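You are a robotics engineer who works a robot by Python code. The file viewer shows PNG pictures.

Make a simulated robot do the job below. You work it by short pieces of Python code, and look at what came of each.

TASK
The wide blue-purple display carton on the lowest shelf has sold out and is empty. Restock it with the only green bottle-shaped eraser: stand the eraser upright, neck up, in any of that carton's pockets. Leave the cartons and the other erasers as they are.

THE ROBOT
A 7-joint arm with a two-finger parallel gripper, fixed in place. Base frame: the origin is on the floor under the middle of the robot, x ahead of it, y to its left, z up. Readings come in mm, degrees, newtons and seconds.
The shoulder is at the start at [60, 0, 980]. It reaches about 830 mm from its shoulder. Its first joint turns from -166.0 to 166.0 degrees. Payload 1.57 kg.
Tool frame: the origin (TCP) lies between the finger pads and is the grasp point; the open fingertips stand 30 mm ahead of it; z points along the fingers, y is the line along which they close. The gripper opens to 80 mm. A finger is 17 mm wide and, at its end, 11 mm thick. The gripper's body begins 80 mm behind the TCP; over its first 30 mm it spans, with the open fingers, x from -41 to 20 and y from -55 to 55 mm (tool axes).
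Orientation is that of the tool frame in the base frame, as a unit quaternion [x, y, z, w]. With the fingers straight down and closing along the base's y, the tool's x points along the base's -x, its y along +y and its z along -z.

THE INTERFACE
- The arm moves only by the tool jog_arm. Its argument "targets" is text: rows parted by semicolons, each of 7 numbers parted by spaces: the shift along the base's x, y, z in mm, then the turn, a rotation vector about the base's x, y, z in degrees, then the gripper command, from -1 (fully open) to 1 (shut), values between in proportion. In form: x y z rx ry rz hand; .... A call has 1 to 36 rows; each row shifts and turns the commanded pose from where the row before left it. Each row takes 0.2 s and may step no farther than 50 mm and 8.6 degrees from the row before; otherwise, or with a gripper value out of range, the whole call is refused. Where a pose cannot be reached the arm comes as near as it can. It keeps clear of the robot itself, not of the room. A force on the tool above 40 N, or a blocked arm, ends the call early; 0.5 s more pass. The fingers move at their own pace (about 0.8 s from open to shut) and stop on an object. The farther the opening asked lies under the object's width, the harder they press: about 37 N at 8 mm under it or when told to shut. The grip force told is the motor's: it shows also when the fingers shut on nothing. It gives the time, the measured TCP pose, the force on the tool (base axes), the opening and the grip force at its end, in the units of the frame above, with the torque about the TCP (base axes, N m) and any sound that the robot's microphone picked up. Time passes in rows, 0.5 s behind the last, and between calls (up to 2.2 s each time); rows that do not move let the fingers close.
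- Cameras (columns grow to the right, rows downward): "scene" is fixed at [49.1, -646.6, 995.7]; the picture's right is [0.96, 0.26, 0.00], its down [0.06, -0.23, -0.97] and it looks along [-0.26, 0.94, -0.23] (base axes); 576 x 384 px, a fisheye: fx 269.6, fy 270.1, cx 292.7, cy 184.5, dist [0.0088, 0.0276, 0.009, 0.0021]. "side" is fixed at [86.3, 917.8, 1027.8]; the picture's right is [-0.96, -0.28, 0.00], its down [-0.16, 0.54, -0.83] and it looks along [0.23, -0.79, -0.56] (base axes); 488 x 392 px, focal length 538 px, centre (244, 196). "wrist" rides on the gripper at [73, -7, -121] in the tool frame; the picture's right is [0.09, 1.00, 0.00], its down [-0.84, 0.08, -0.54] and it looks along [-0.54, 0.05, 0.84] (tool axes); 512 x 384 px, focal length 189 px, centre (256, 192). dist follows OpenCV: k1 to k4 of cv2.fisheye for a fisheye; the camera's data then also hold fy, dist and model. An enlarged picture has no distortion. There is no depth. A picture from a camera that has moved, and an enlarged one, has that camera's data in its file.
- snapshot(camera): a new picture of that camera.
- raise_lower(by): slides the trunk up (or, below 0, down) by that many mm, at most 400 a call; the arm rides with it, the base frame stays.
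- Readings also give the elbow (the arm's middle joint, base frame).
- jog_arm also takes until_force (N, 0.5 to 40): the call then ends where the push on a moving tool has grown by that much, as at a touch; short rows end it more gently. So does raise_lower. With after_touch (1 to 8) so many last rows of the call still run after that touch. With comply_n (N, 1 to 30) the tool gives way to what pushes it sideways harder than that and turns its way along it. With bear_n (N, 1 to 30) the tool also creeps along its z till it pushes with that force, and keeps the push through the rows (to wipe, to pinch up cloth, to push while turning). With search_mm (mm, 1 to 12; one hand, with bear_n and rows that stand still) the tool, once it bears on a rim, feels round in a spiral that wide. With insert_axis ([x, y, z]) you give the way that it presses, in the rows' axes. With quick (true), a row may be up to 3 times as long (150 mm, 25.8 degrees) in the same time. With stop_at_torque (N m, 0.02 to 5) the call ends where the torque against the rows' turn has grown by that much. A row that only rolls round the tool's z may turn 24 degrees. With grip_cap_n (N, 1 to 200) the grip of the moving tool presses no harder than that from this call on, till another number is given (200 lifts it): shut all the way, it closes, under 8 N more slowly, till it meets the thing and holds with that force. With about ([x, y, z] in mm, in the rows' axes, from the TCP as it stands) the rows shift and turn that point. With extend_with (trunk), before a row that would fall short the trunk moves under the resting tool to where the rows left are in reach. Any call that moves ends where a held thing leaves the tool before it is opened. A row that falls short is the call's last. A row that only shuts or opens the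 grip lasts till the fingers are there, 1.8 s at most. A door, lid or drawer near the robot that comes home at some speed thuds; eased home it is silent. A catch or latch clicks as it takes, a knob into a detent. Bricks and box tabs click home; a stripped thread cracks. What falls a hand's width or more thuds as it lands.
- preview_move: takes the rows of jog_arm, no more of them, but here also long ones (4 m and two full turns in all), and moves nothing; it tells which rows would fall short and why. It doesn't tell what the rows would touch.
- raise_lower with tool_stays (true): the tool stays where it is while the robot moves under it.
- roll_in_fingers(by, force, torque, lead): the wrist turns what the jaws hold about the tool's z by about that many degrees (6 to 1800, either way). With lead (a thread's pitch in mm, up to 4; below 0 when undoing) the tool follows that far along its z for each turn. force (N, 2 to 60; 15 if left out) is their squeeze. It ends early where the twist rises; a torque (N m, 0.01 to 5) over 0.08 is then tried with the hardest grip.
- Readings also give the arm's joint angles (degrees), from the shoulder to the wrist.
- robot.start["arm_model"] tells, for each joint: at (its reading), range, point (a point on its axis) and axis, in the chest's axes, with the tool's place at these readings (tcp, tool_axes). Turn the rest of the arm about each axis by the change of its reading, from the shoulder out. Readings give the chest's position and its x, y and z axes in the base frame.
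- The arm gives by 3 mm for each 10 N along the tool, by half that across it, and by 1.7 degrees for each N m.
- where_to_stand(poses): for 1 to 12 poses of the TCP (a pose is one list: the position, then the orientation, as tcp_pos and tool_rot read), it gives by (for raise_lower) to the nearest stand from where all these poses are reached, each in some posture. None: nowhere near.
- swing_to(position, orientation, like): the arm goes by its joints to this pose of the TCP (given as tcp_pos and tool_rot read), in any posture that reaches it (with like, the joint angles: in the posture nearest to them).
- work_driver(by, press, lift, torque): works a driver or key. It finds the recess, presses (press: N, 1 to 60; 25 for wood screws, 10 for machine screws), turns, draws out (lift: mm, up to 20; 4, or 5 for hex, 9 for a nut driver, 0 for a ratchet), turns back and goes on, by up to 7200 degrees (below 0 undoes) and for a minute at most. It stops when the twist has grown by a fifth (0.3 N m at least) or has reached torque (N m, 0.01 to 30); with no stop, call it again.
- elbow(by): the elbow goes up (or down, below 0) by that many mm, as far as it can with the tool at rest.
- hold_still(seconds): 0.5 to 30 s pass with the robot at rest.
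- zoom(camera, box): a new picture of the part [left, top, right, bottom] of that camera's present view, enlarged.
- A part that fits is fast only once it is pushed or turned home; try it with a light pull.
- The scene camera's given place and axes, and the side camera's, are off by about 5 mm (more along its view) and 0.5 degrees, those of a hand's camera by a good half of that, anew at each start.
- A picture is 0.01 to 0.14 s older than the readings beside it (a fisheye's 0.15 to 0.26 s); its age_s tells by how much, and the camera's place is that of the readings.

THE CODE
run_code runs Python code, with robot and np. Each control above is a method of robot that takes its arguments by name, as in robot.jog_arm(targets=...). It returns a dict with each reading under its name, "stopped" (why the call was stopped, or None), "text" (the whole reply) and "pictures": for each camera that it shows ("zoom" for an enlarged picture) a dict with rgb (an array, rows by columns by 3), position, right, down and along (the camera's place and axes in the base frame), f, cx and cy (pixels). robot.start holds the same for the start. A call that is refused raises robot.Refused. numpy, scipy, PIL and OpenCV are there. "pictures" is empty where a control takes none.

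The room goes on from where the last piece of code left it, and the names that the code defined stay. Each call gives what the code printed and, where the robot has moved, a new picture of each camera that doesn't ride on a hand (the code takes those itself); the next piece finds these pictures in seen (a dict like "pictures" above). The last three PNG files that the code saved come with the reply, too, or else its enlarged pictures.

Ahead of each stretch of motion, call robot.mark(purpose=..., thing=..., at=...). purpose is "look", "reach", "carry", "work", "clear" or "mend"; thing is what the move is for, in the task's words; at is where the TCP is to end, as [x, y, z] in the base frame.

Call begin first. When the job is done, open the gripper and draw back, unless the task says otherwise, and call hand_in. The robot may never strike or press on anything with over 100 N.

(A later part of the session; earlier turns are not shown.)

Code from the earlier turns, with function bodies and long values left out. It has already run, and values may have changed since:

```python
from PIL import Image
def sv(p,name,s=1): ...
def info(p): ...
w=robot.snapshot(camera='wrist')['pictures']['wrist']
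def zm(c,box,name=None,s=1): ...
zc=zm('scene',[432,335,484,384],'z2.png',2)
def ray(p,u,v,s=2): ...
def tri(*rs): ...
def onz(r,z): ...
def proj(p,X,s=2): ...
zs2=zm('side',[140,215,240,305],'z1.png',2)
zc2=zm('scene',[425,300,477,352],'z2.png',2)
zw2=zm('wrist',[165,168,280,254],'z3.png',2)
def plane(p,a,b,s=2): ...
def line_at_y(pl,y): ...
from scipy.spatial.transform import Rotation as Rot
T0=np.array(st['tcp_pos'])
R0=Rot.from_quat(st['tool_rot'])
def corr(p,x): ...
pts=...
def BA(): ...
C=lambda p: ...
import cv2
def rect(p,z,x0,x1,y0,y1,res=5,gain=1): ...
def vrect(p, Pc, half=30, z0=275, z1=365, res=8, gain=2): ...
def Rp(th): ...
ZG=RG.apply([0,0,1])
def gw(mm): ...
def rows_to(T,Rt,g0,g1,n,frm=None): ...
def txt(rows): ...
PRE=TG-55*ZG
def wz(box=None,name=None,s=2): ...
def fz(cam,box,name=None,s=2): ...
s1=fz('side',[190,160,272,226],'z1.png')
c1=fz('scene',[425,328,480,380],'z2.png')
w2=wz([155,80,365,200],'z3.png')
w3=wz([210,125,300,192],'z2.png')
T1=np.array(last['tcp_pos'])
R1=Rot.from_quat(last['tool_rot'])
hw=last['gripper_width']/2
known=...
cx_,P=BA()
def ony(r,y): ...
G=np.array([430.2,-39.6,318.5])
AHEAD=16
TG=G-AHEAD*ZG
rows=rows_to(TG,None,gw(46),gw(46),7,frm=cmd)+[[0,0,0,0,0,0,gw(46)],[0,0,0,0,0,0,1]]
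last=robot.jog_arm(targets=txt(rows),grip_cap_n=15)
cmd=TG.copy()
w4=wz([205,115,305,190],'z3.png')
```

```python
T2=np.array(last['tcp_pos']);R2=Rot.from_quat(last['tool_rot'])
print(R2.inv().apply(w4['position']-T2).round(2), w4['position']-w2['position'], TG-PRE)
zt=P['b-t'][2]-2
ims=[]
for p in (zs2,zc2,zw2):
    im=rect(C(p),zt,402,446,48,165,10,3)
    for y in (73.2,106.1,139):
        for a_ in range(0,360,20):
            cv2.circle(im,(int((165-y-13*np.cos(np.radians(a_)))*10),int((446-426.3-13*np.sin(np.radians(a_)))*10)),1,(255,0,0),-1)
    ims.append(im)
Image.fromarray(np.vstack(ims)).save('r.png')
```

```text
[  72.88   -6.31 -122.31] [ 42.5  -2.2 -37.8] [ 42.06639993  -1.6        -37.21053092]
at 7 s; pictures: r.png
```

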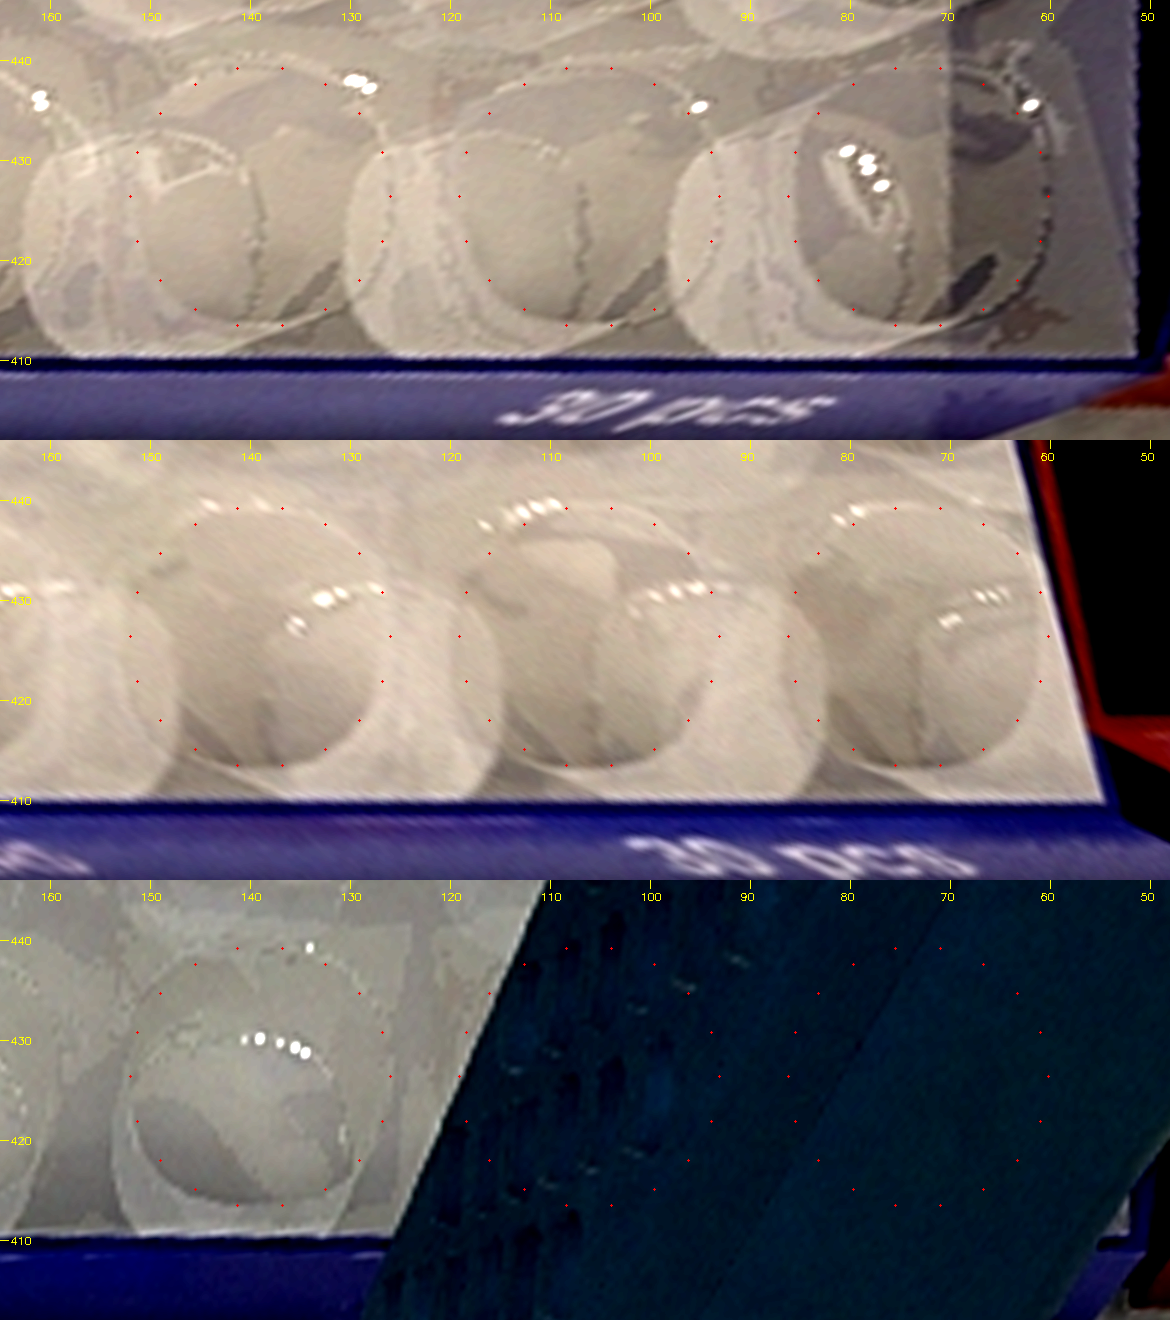

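```python
POCK=np.array([426.4,106.1]); D=np.array([POCK[0]-430.2,POCK[1]+39.5,0])
ss=lambda t:(lambda u:u*u*(3-2*u))(np.clip(t,0,1))
k=np.arange(0,19)
path=np.outer(ss((k-4)/12),D); path[:,2]=45*ss(k/7)-23*ss((k-12)/6)
print(path.round(1))
rows=[list(d)+[0,0,0,1] for d in np.diff(path,axis=0)]
pv=robot.preview_move(targets=txt(rows))['text'];print(pv)
if 'every row' in pv:
    robot.mark(purpose='carry',thing='green bottle-shaped eraser',at=[float(v) for v in (TG+D).round(1)])
    last=robot.jog_arm(targets=txt(rows)); cmd=cmd+path[-1]; print(cmd,last['text'])
    w5=wz([195,105,315,195],'z3.png')
    s3=fz('side',[160,205,242,271],'z1.png')
    c3=fz('scene',[420,300,472,352],'z2.png')
    print(w5['position']-w4['position'])
```

```text
[[-0.000e+00  0.000e+00  0.000e+00]
 [-0.000e+00  0.000e+00  2.500e+00]
 [-0.000e+00  0.000e+00  8.900e+00]
 [-0.000e+00  0.000e+00  1.770e+01]
 [-0.000e+00  0.000e+00  2.730e+01]
 [-1.000e-01  2.900e+00  3.610e+01]
 [-3.000e-01  1.080e+01  4.250e+01]
 [-6.000e-01  2.280e+01  4.500e+01]
 [-1.000e+00  3.770e+01  4.500e+01]
 [-1.400e+00  5.480e+01  4.500e+01]
 [-1.900e+00  7.280e+01  4.500e+01]
 [-2.400e+00  9.080e+01  4.500e+01]
 [-2.800e+00  1.079e+02  4.500e+01]
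 [-3.200e+00  1.228e+02  4.330e+01]
 [-3.500e+00  1.348e+02  3.900e+01]
 [-3.700e+00  1.427e+02  3.350e+01]
 [-3.800e+00  1.456e+02  2.800e+01]
 [-3.800e+00  1.456e+02  2.370e+01]
 [-3.800e+00  1.456e+02  2.200e+01]]
every row is in reach
[414.14328891 106.         350.78460175] time: 10.9
tcp_pos: [413.4, 106.7, 348.9]
tool_rot: [0.0, 0.907, 0.002, 0.422]
ft_force: [-0.5, 0.6, 0.6]
ft_torque: [0.03, 0.05, 0.01]
gripper_width: 21.1
gripper_force: 12.1
joint angles: [-15.8, -11.2, -10.0, 68.7, -64.9, -22.7, 78.8]
elbow: [32.5, -2.0, 680.9]
joints allow a turn about the tool's z of: [350.0, -260.0]
trunk travel left (down, up): [-355.0, 635.0]
chest position: [-0.6, 0.4, 980.8]
chest axes: [[1.0, 0.0, 0.0], [0.0, 1.0, 0.0], [0.0, 0.0, 1.0]]
[ -2.6 145.3  21.9]
at 11 s; pictures: scene, side, z3.png, z1.png, z2.png
```

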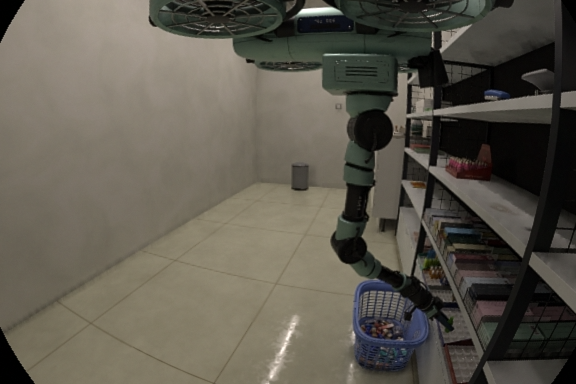

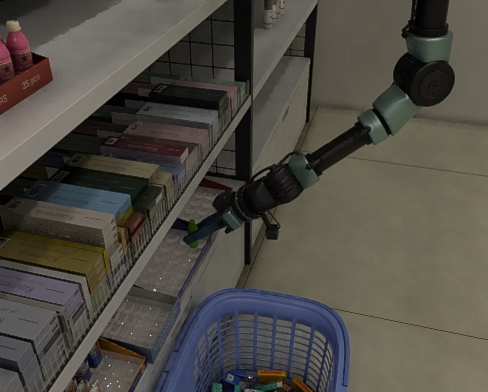

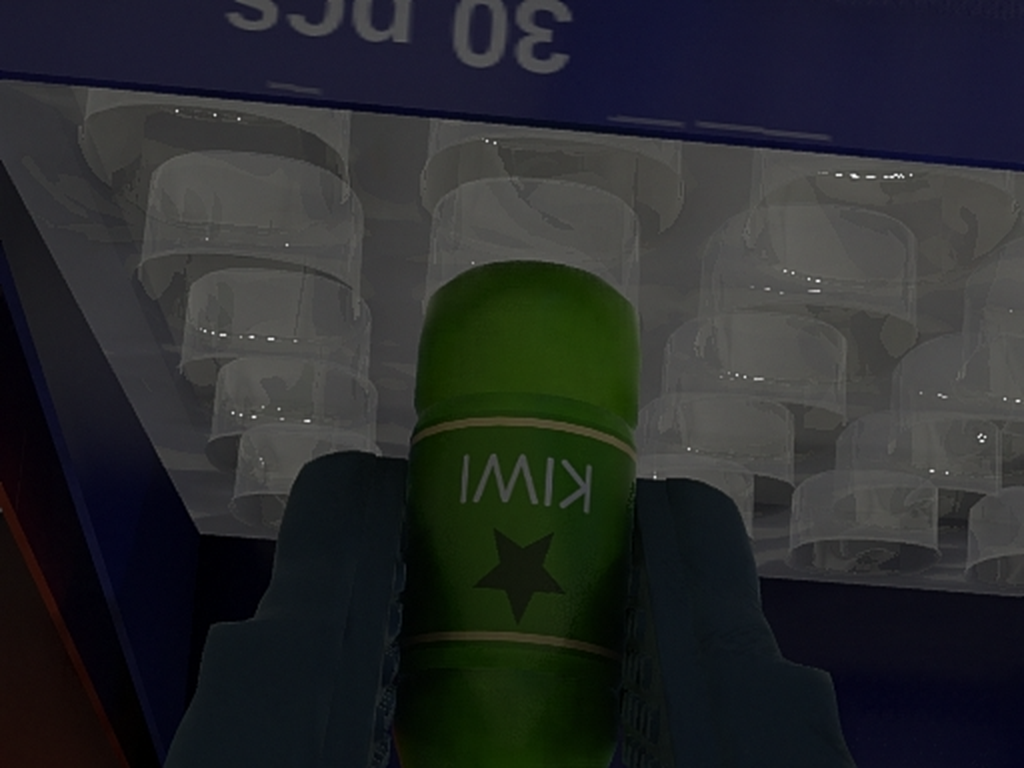

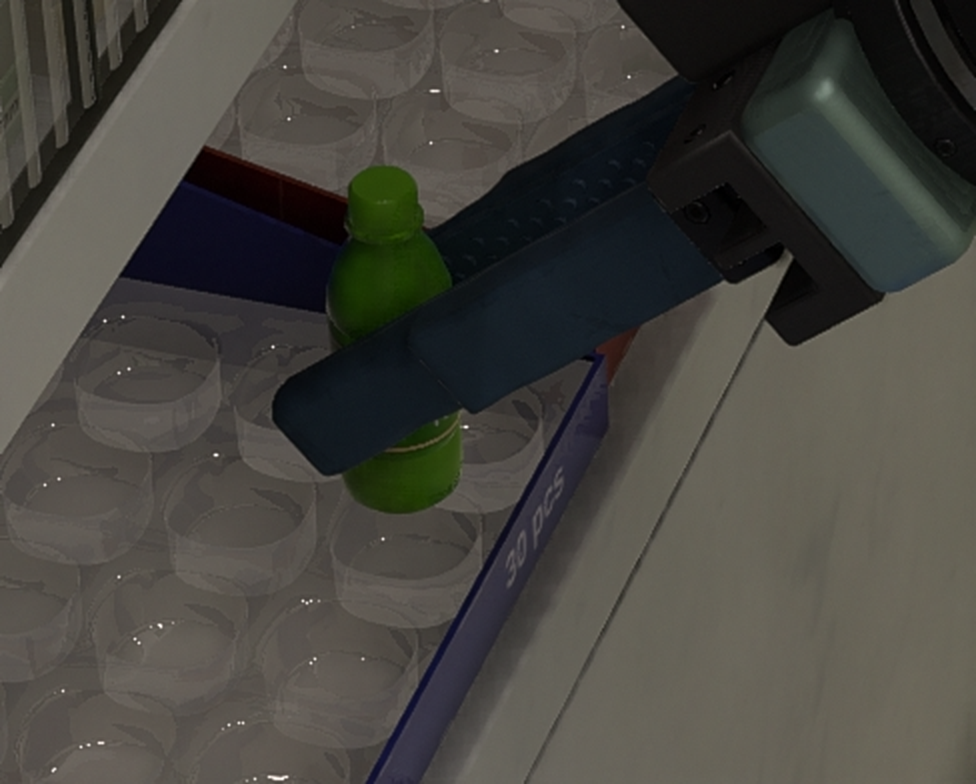

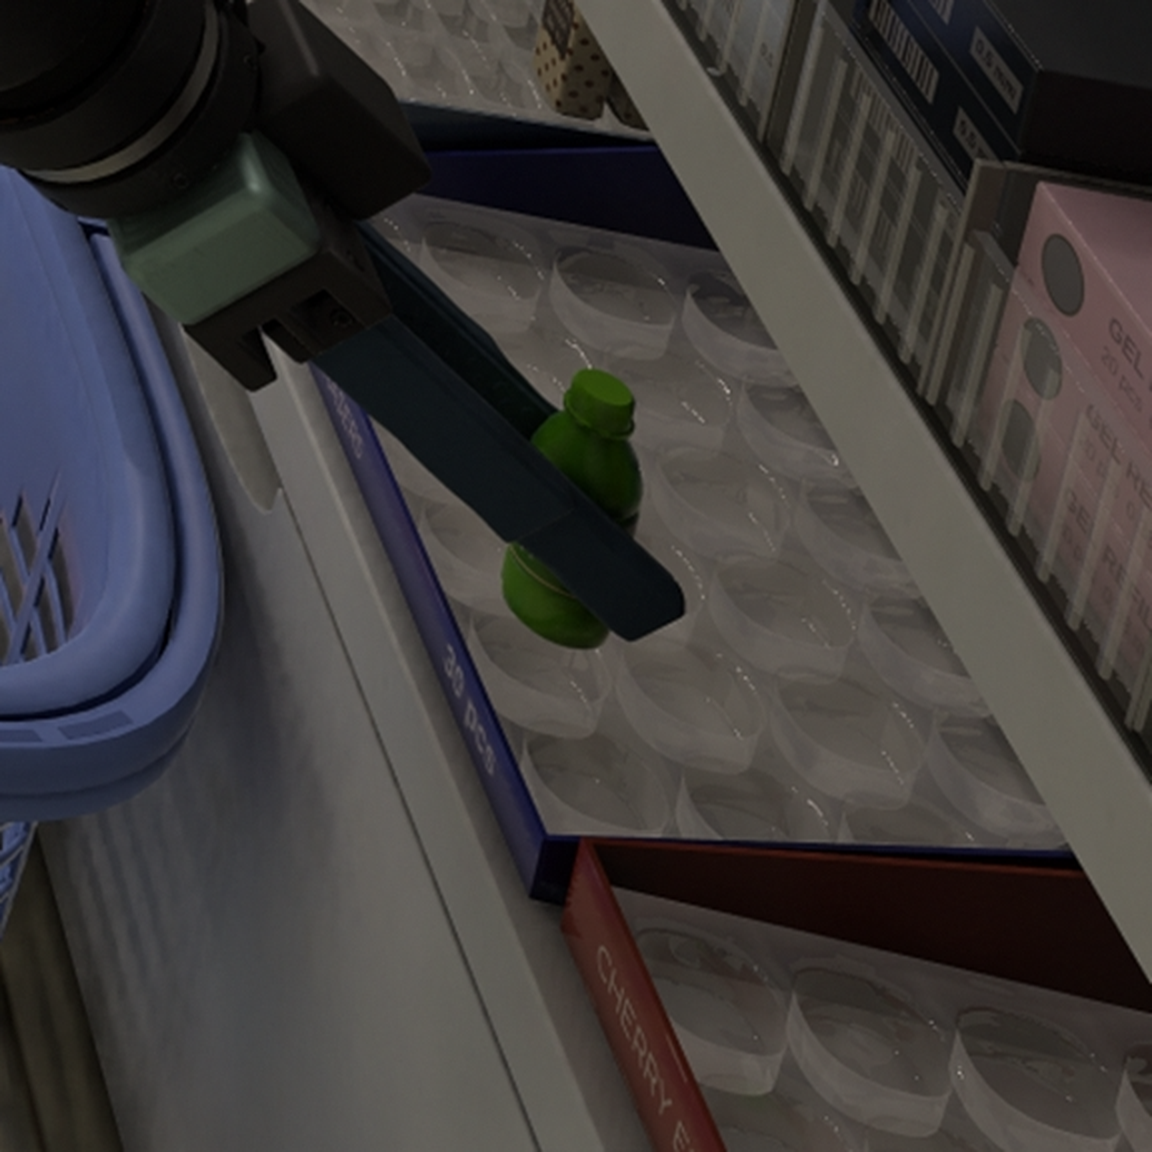

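```python
print('cap',tri(ray(C(s3),382,183),ray(C(c3),604,388)))
Image.fromarray(np.hstack([vrect(C(p),POCK,z0=270,z1=380,gain=2.4) for p in (s3,c3,w5)])).save('v.png')
```

```text
cap (array([426.6, 105.8, 374.6]), [0.1, 0.1])
at 11 s; pictures: v.png
```

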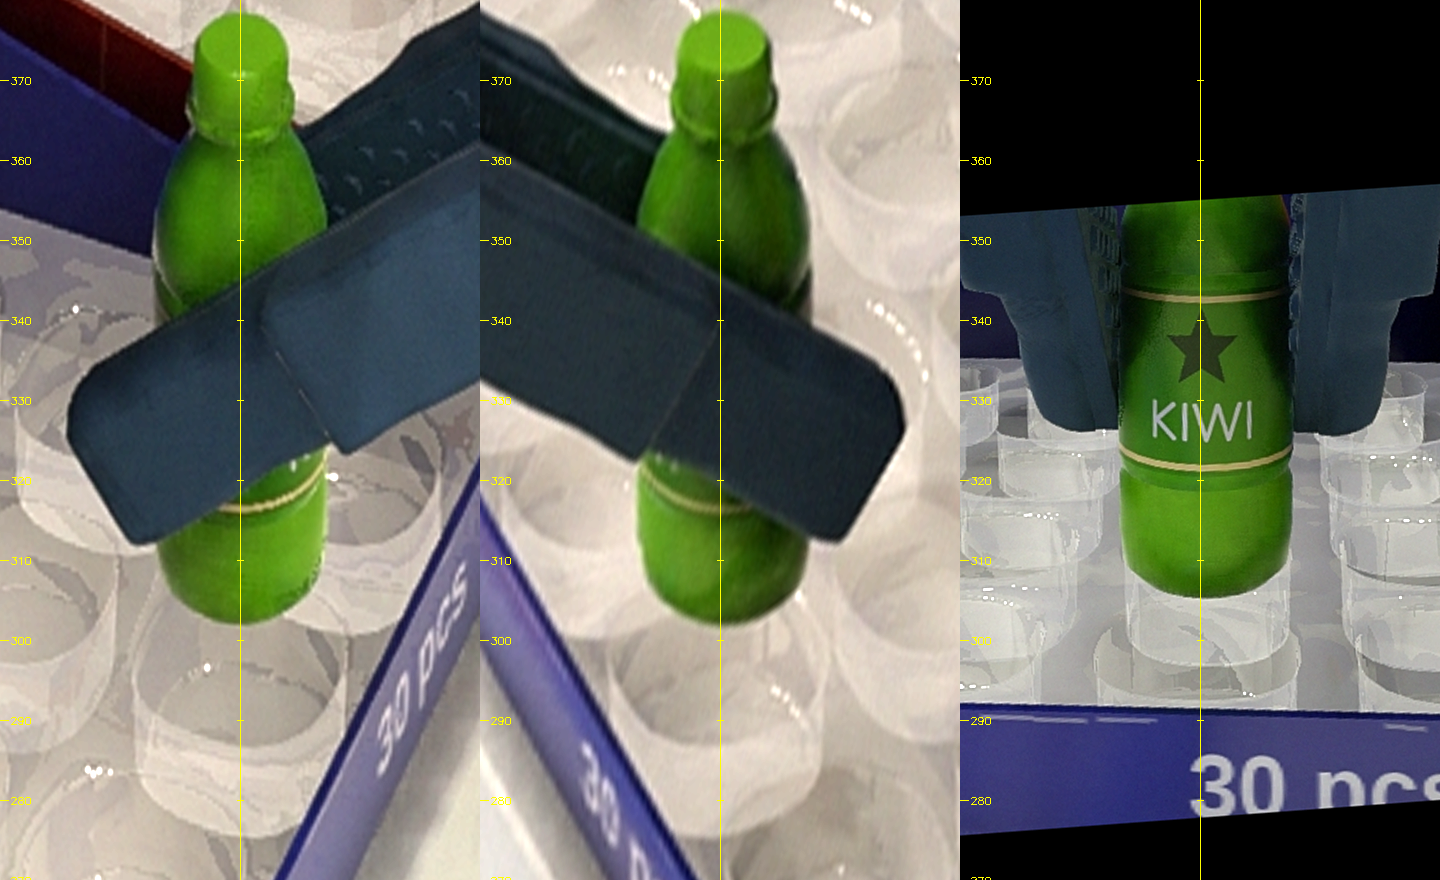

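```python
rows=[[-0.2,0.5,-3.5,0,0,0,1],[-0.2,0.5,-5,0,0,0,1]]+[[0,0,-d,0,0,0,1] for d in (4.5,4,3,2,1.2,0.8)]
robot.mark(purpose='carry',thing='green bottle-shaped eraser',at=[413.5,107.0,326.0])
last=robot.jog_arm(targets=txt(rows),until_force=3); print(last['stopped'],last['text'])
w6=wz([195,115,315,205],'z3.png')
s4=fz('side',[160,205,242,271],'z1.png')
c4=fz('scene',[420,300,472,352],'z2.png')
Image.fromarray(np.hstack([vrect(C(p),POCK,z0=270,z1=380,gain=2.2) for p in (s4,c4,w6)])).save('v.png')
```

```text
stopped in row 8: the force on the tool changed by as much as was asked; the commanded pose now lies on the row's line, as far along as the tool got time: 13.3
tcp_pos: [413.2, 106.3, 327.4]
tool_rot: [0.001, 0.907, 0.002, 0.422]
ft_force: [-0.6, 0.3, -0.2]
ft_torque: [-0.01, 0.0, -0.01]
gripper_width: 21.1
gripper_force: 11.7
joint angles: [-15.9, -7.8, -11.0, 60.0, -76.7, -21.6, 92.7]
elbow: [49.3, 2.6, 678.0]
joints allow a turn about the tool's z of: [80.0, -260.0]
trunk travel left (down, up): [-356.0, 634.0]
chest position: [-0.6, 0.4, 980.8]
chest axes: [[1.0, 0.0, 0.0], [0.0, 1.0, 0.0], [0.0, 0.0, 1.0]]
stopped in row 8: the force on the tool changed by as much as was asked; the commanded pose now lies on the row's line, as far along as the tool got
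at 13 s; pictures: scene, side, z1.png, z2.png, v.png
```

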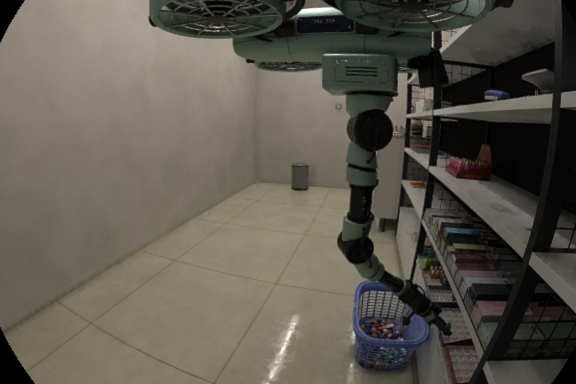

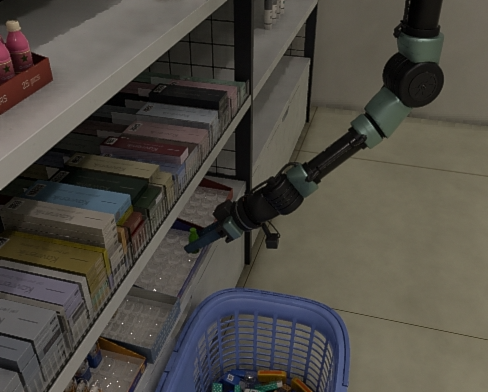

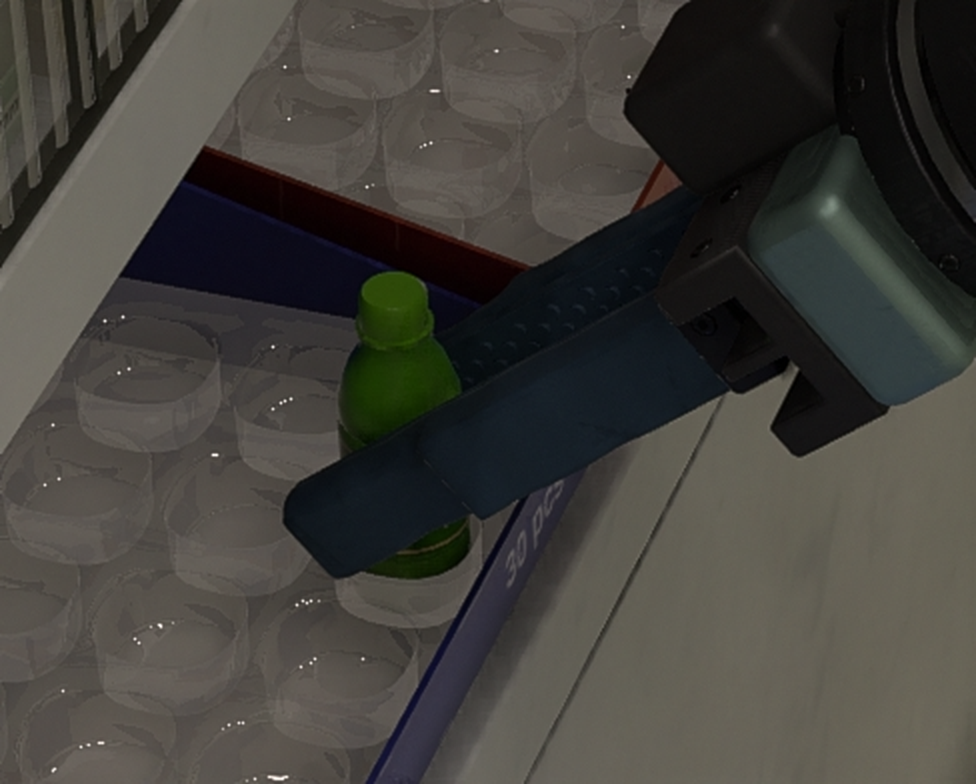

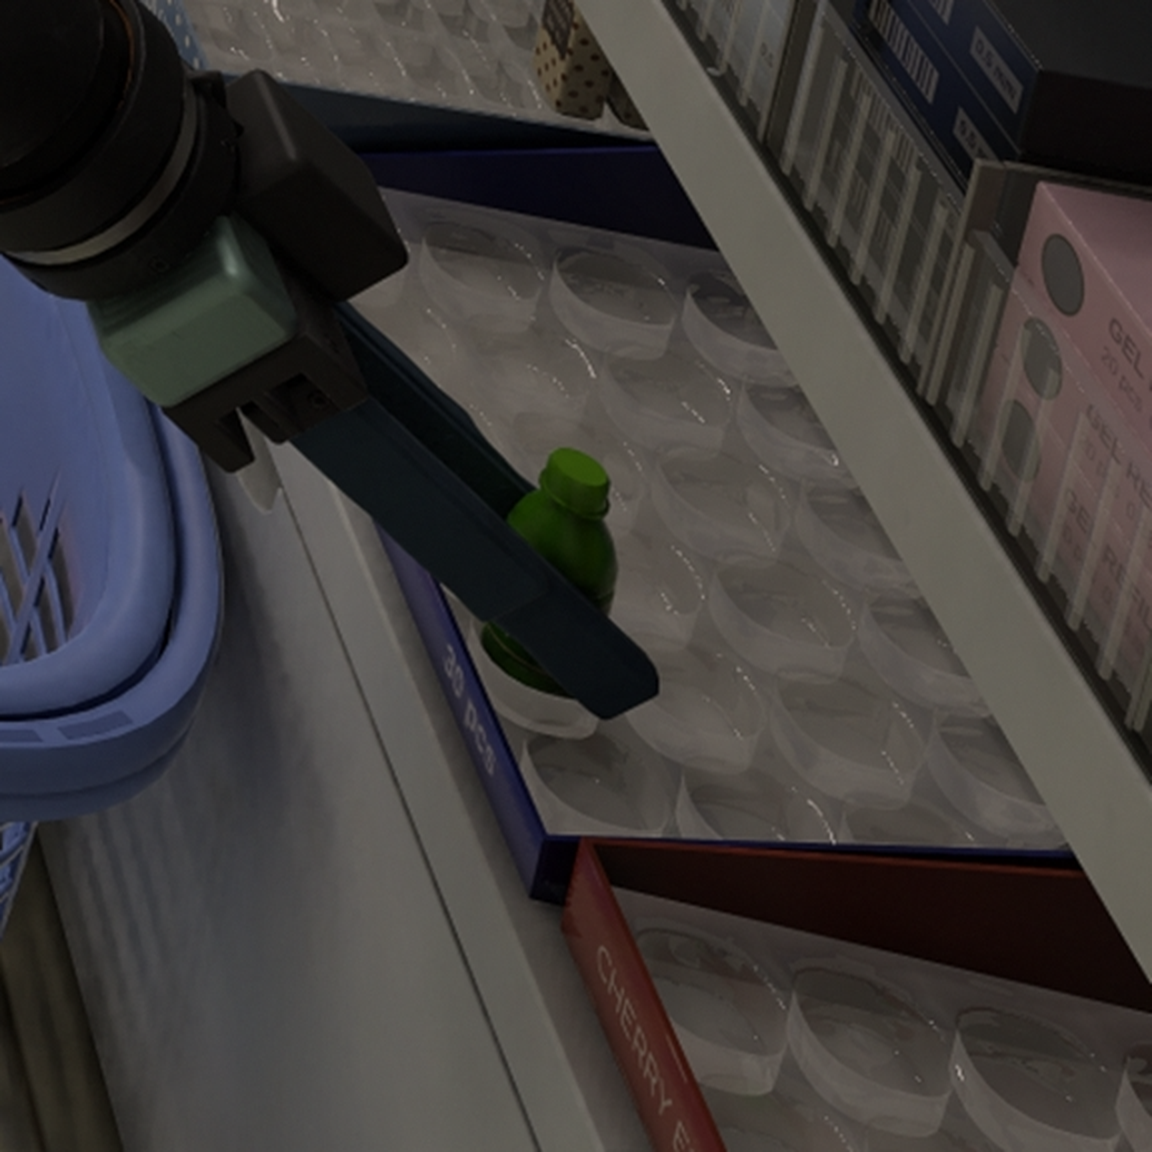

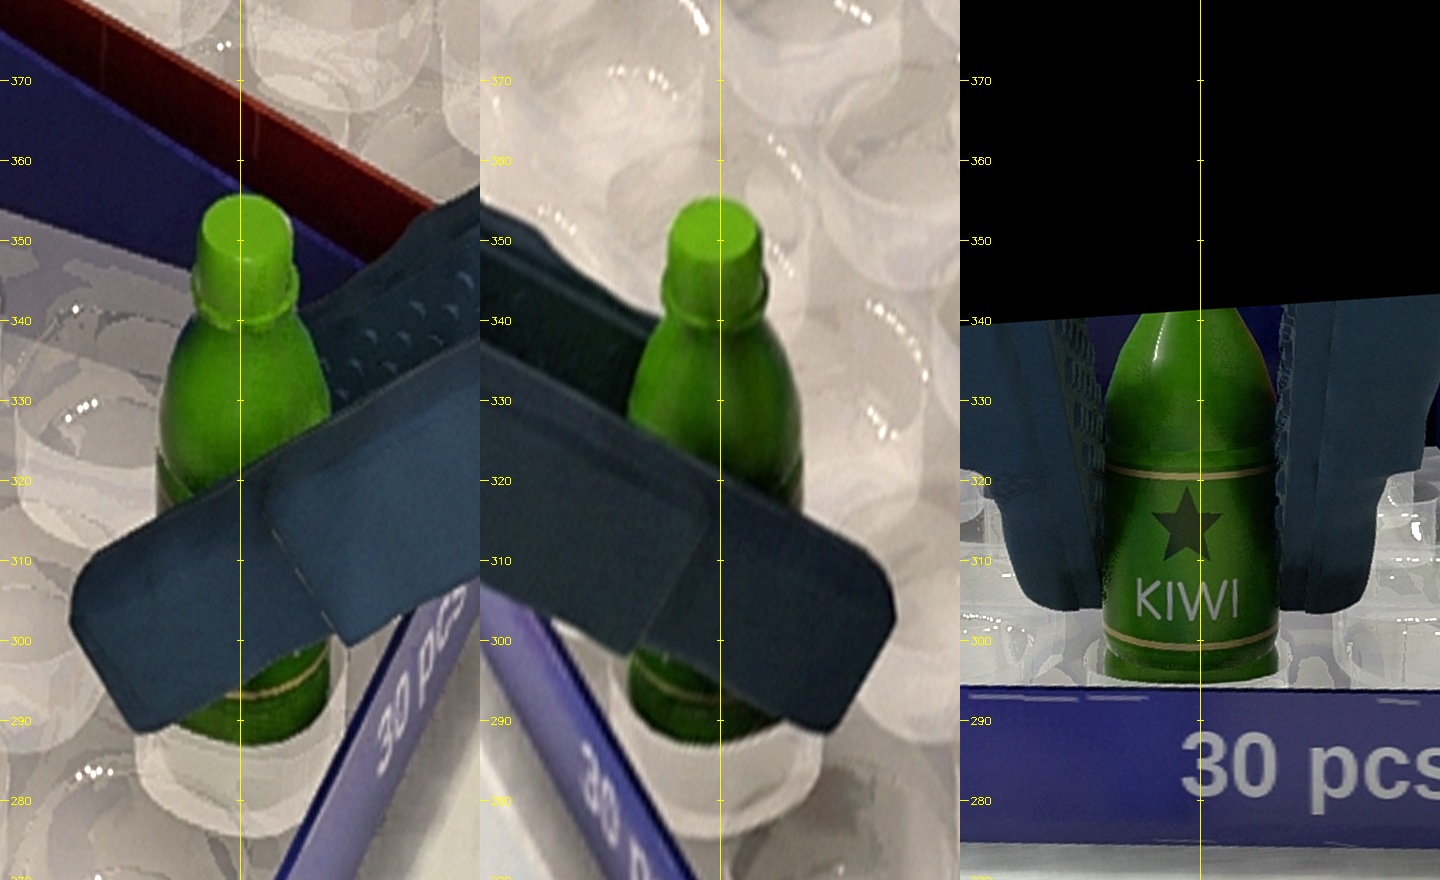

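```python
END=np.array(last['tcp_pos'])-150*ZG
rr=rows_to(END,None,gw(46),gw(46),9)
for r,g in zip(rr[4:],np.linspace(gw(46),-1,6)[1:]): r[6]=g
rows=[[0,0,0,0,0,0,gw(46)]]+rr
pv=robot.preview_move(targets=txt(rows))['text'];print(pv)
if 'every row' in pv:
    robot.mark(purpose='clear',thing='green bottle-shaped eraser',at=[float(v) for v in END.round(1)])
    last=robot.jog_arm(targets=txt(rows)); print(last['text'])
    w7=wz([130,90,400,292],'z3.png')
    s5=fz('side',[160,205,242,271],'z1.png')
    c5=fz('scene',[420,300,472,352],'z2.png')
```

```text
every row is in reach
time: 16.2
tcp_pos: [298.7, 107.9, 424.4]
tool_rot: [0.0, 0.906, 0.001, 0.423]
ft_force: [-0.3, 0.0, 0.5]
ft_torque: [0.0, 0.01, 0.04]
gripper_width: 79.9
gripper_force: 0.0
joint angles: [-18.1, -36.2, -14.1, 100.2, -62.6, -31.5, 72.0]
elbow: [-88.6, -41.0, 720.9]
joints allow a turn about the tool's z of: [310.0, -320.0]
trunk travel left (down, up): [-356.0, 634.0]
chest position: [-0.6, 0.4, 980.8]
chest axes: [[1.0, 0.0, 0.0], [0.0, 1.0, 0.0], [0.0, 0.0, 1.0]]
at 16 s; pictures: scene, side, z3.png, z1.png, z2.png
```

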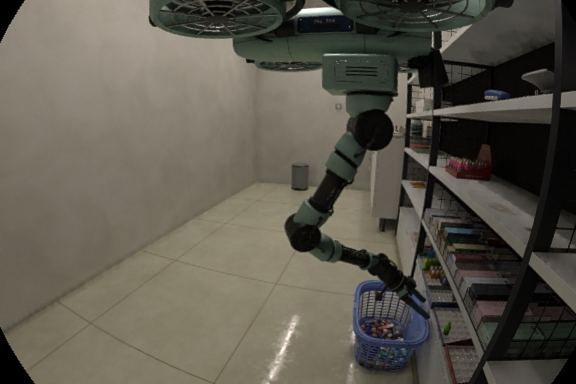

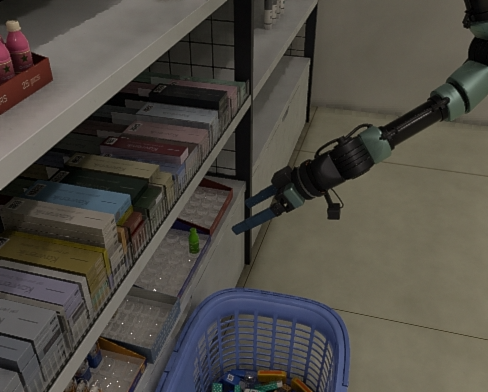

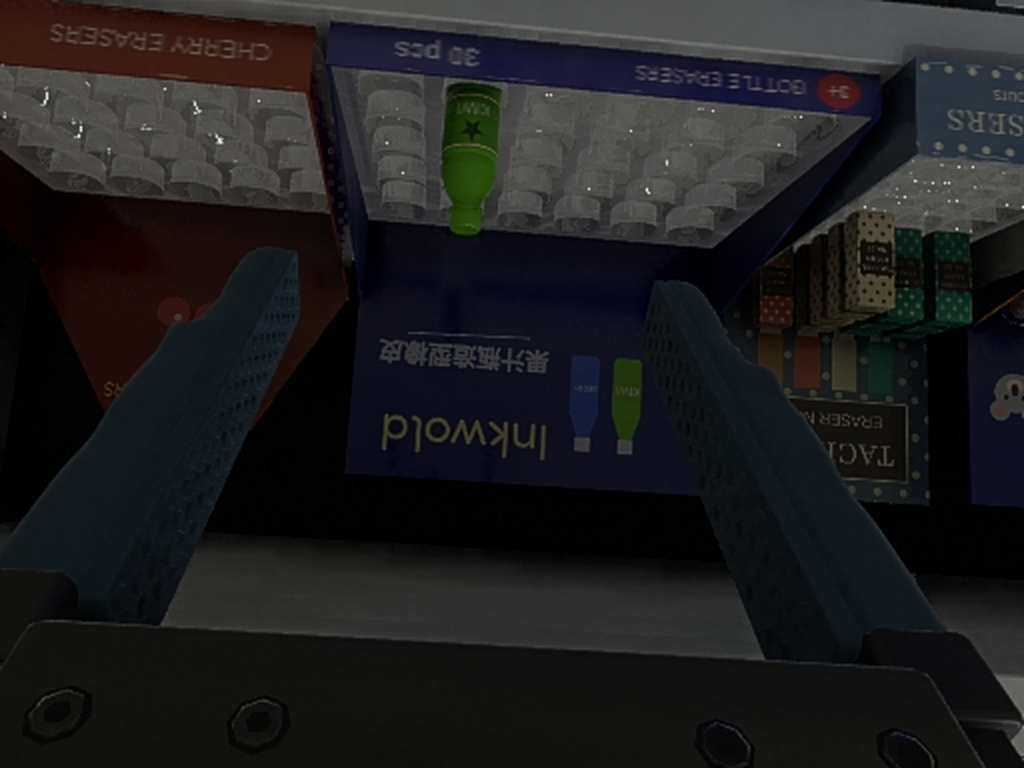

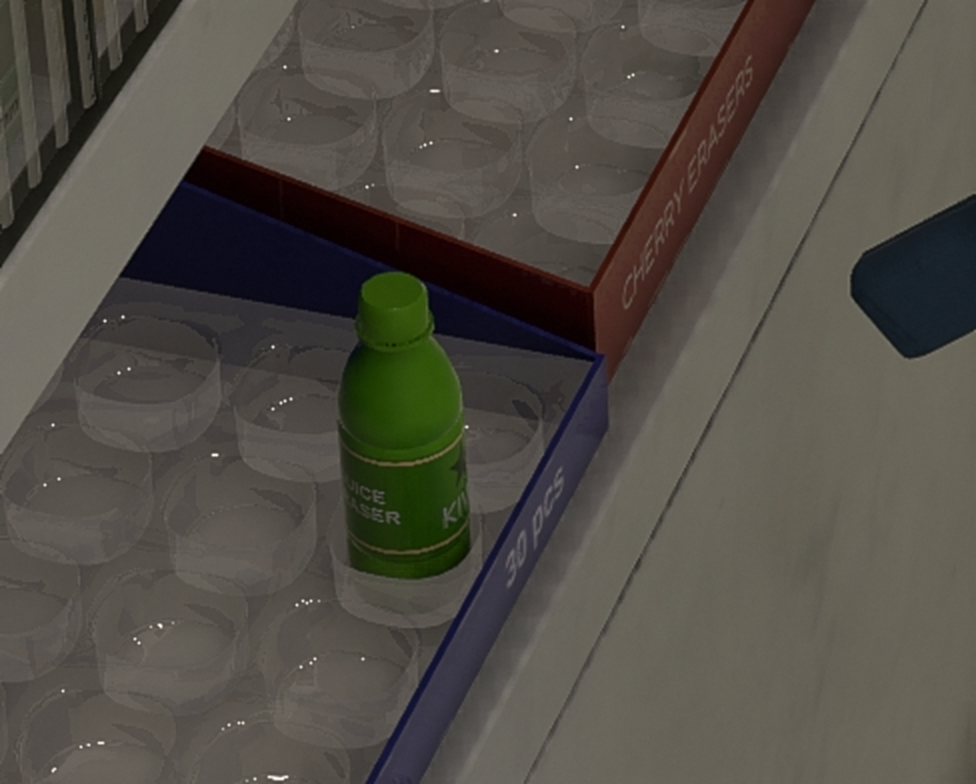

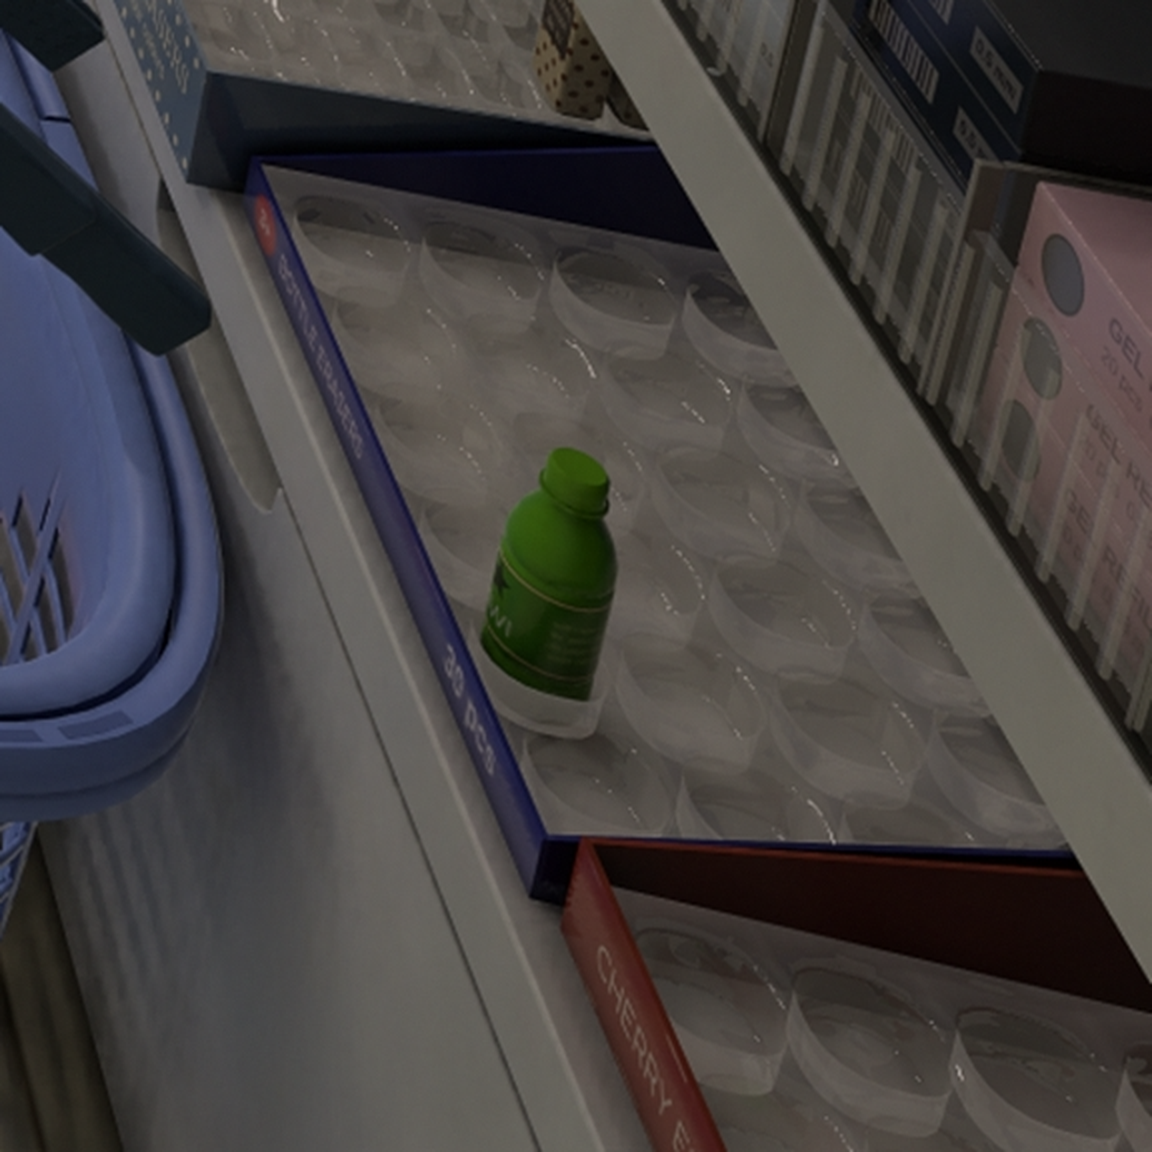

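Request:
hand_in()

```text
Handed in.
```

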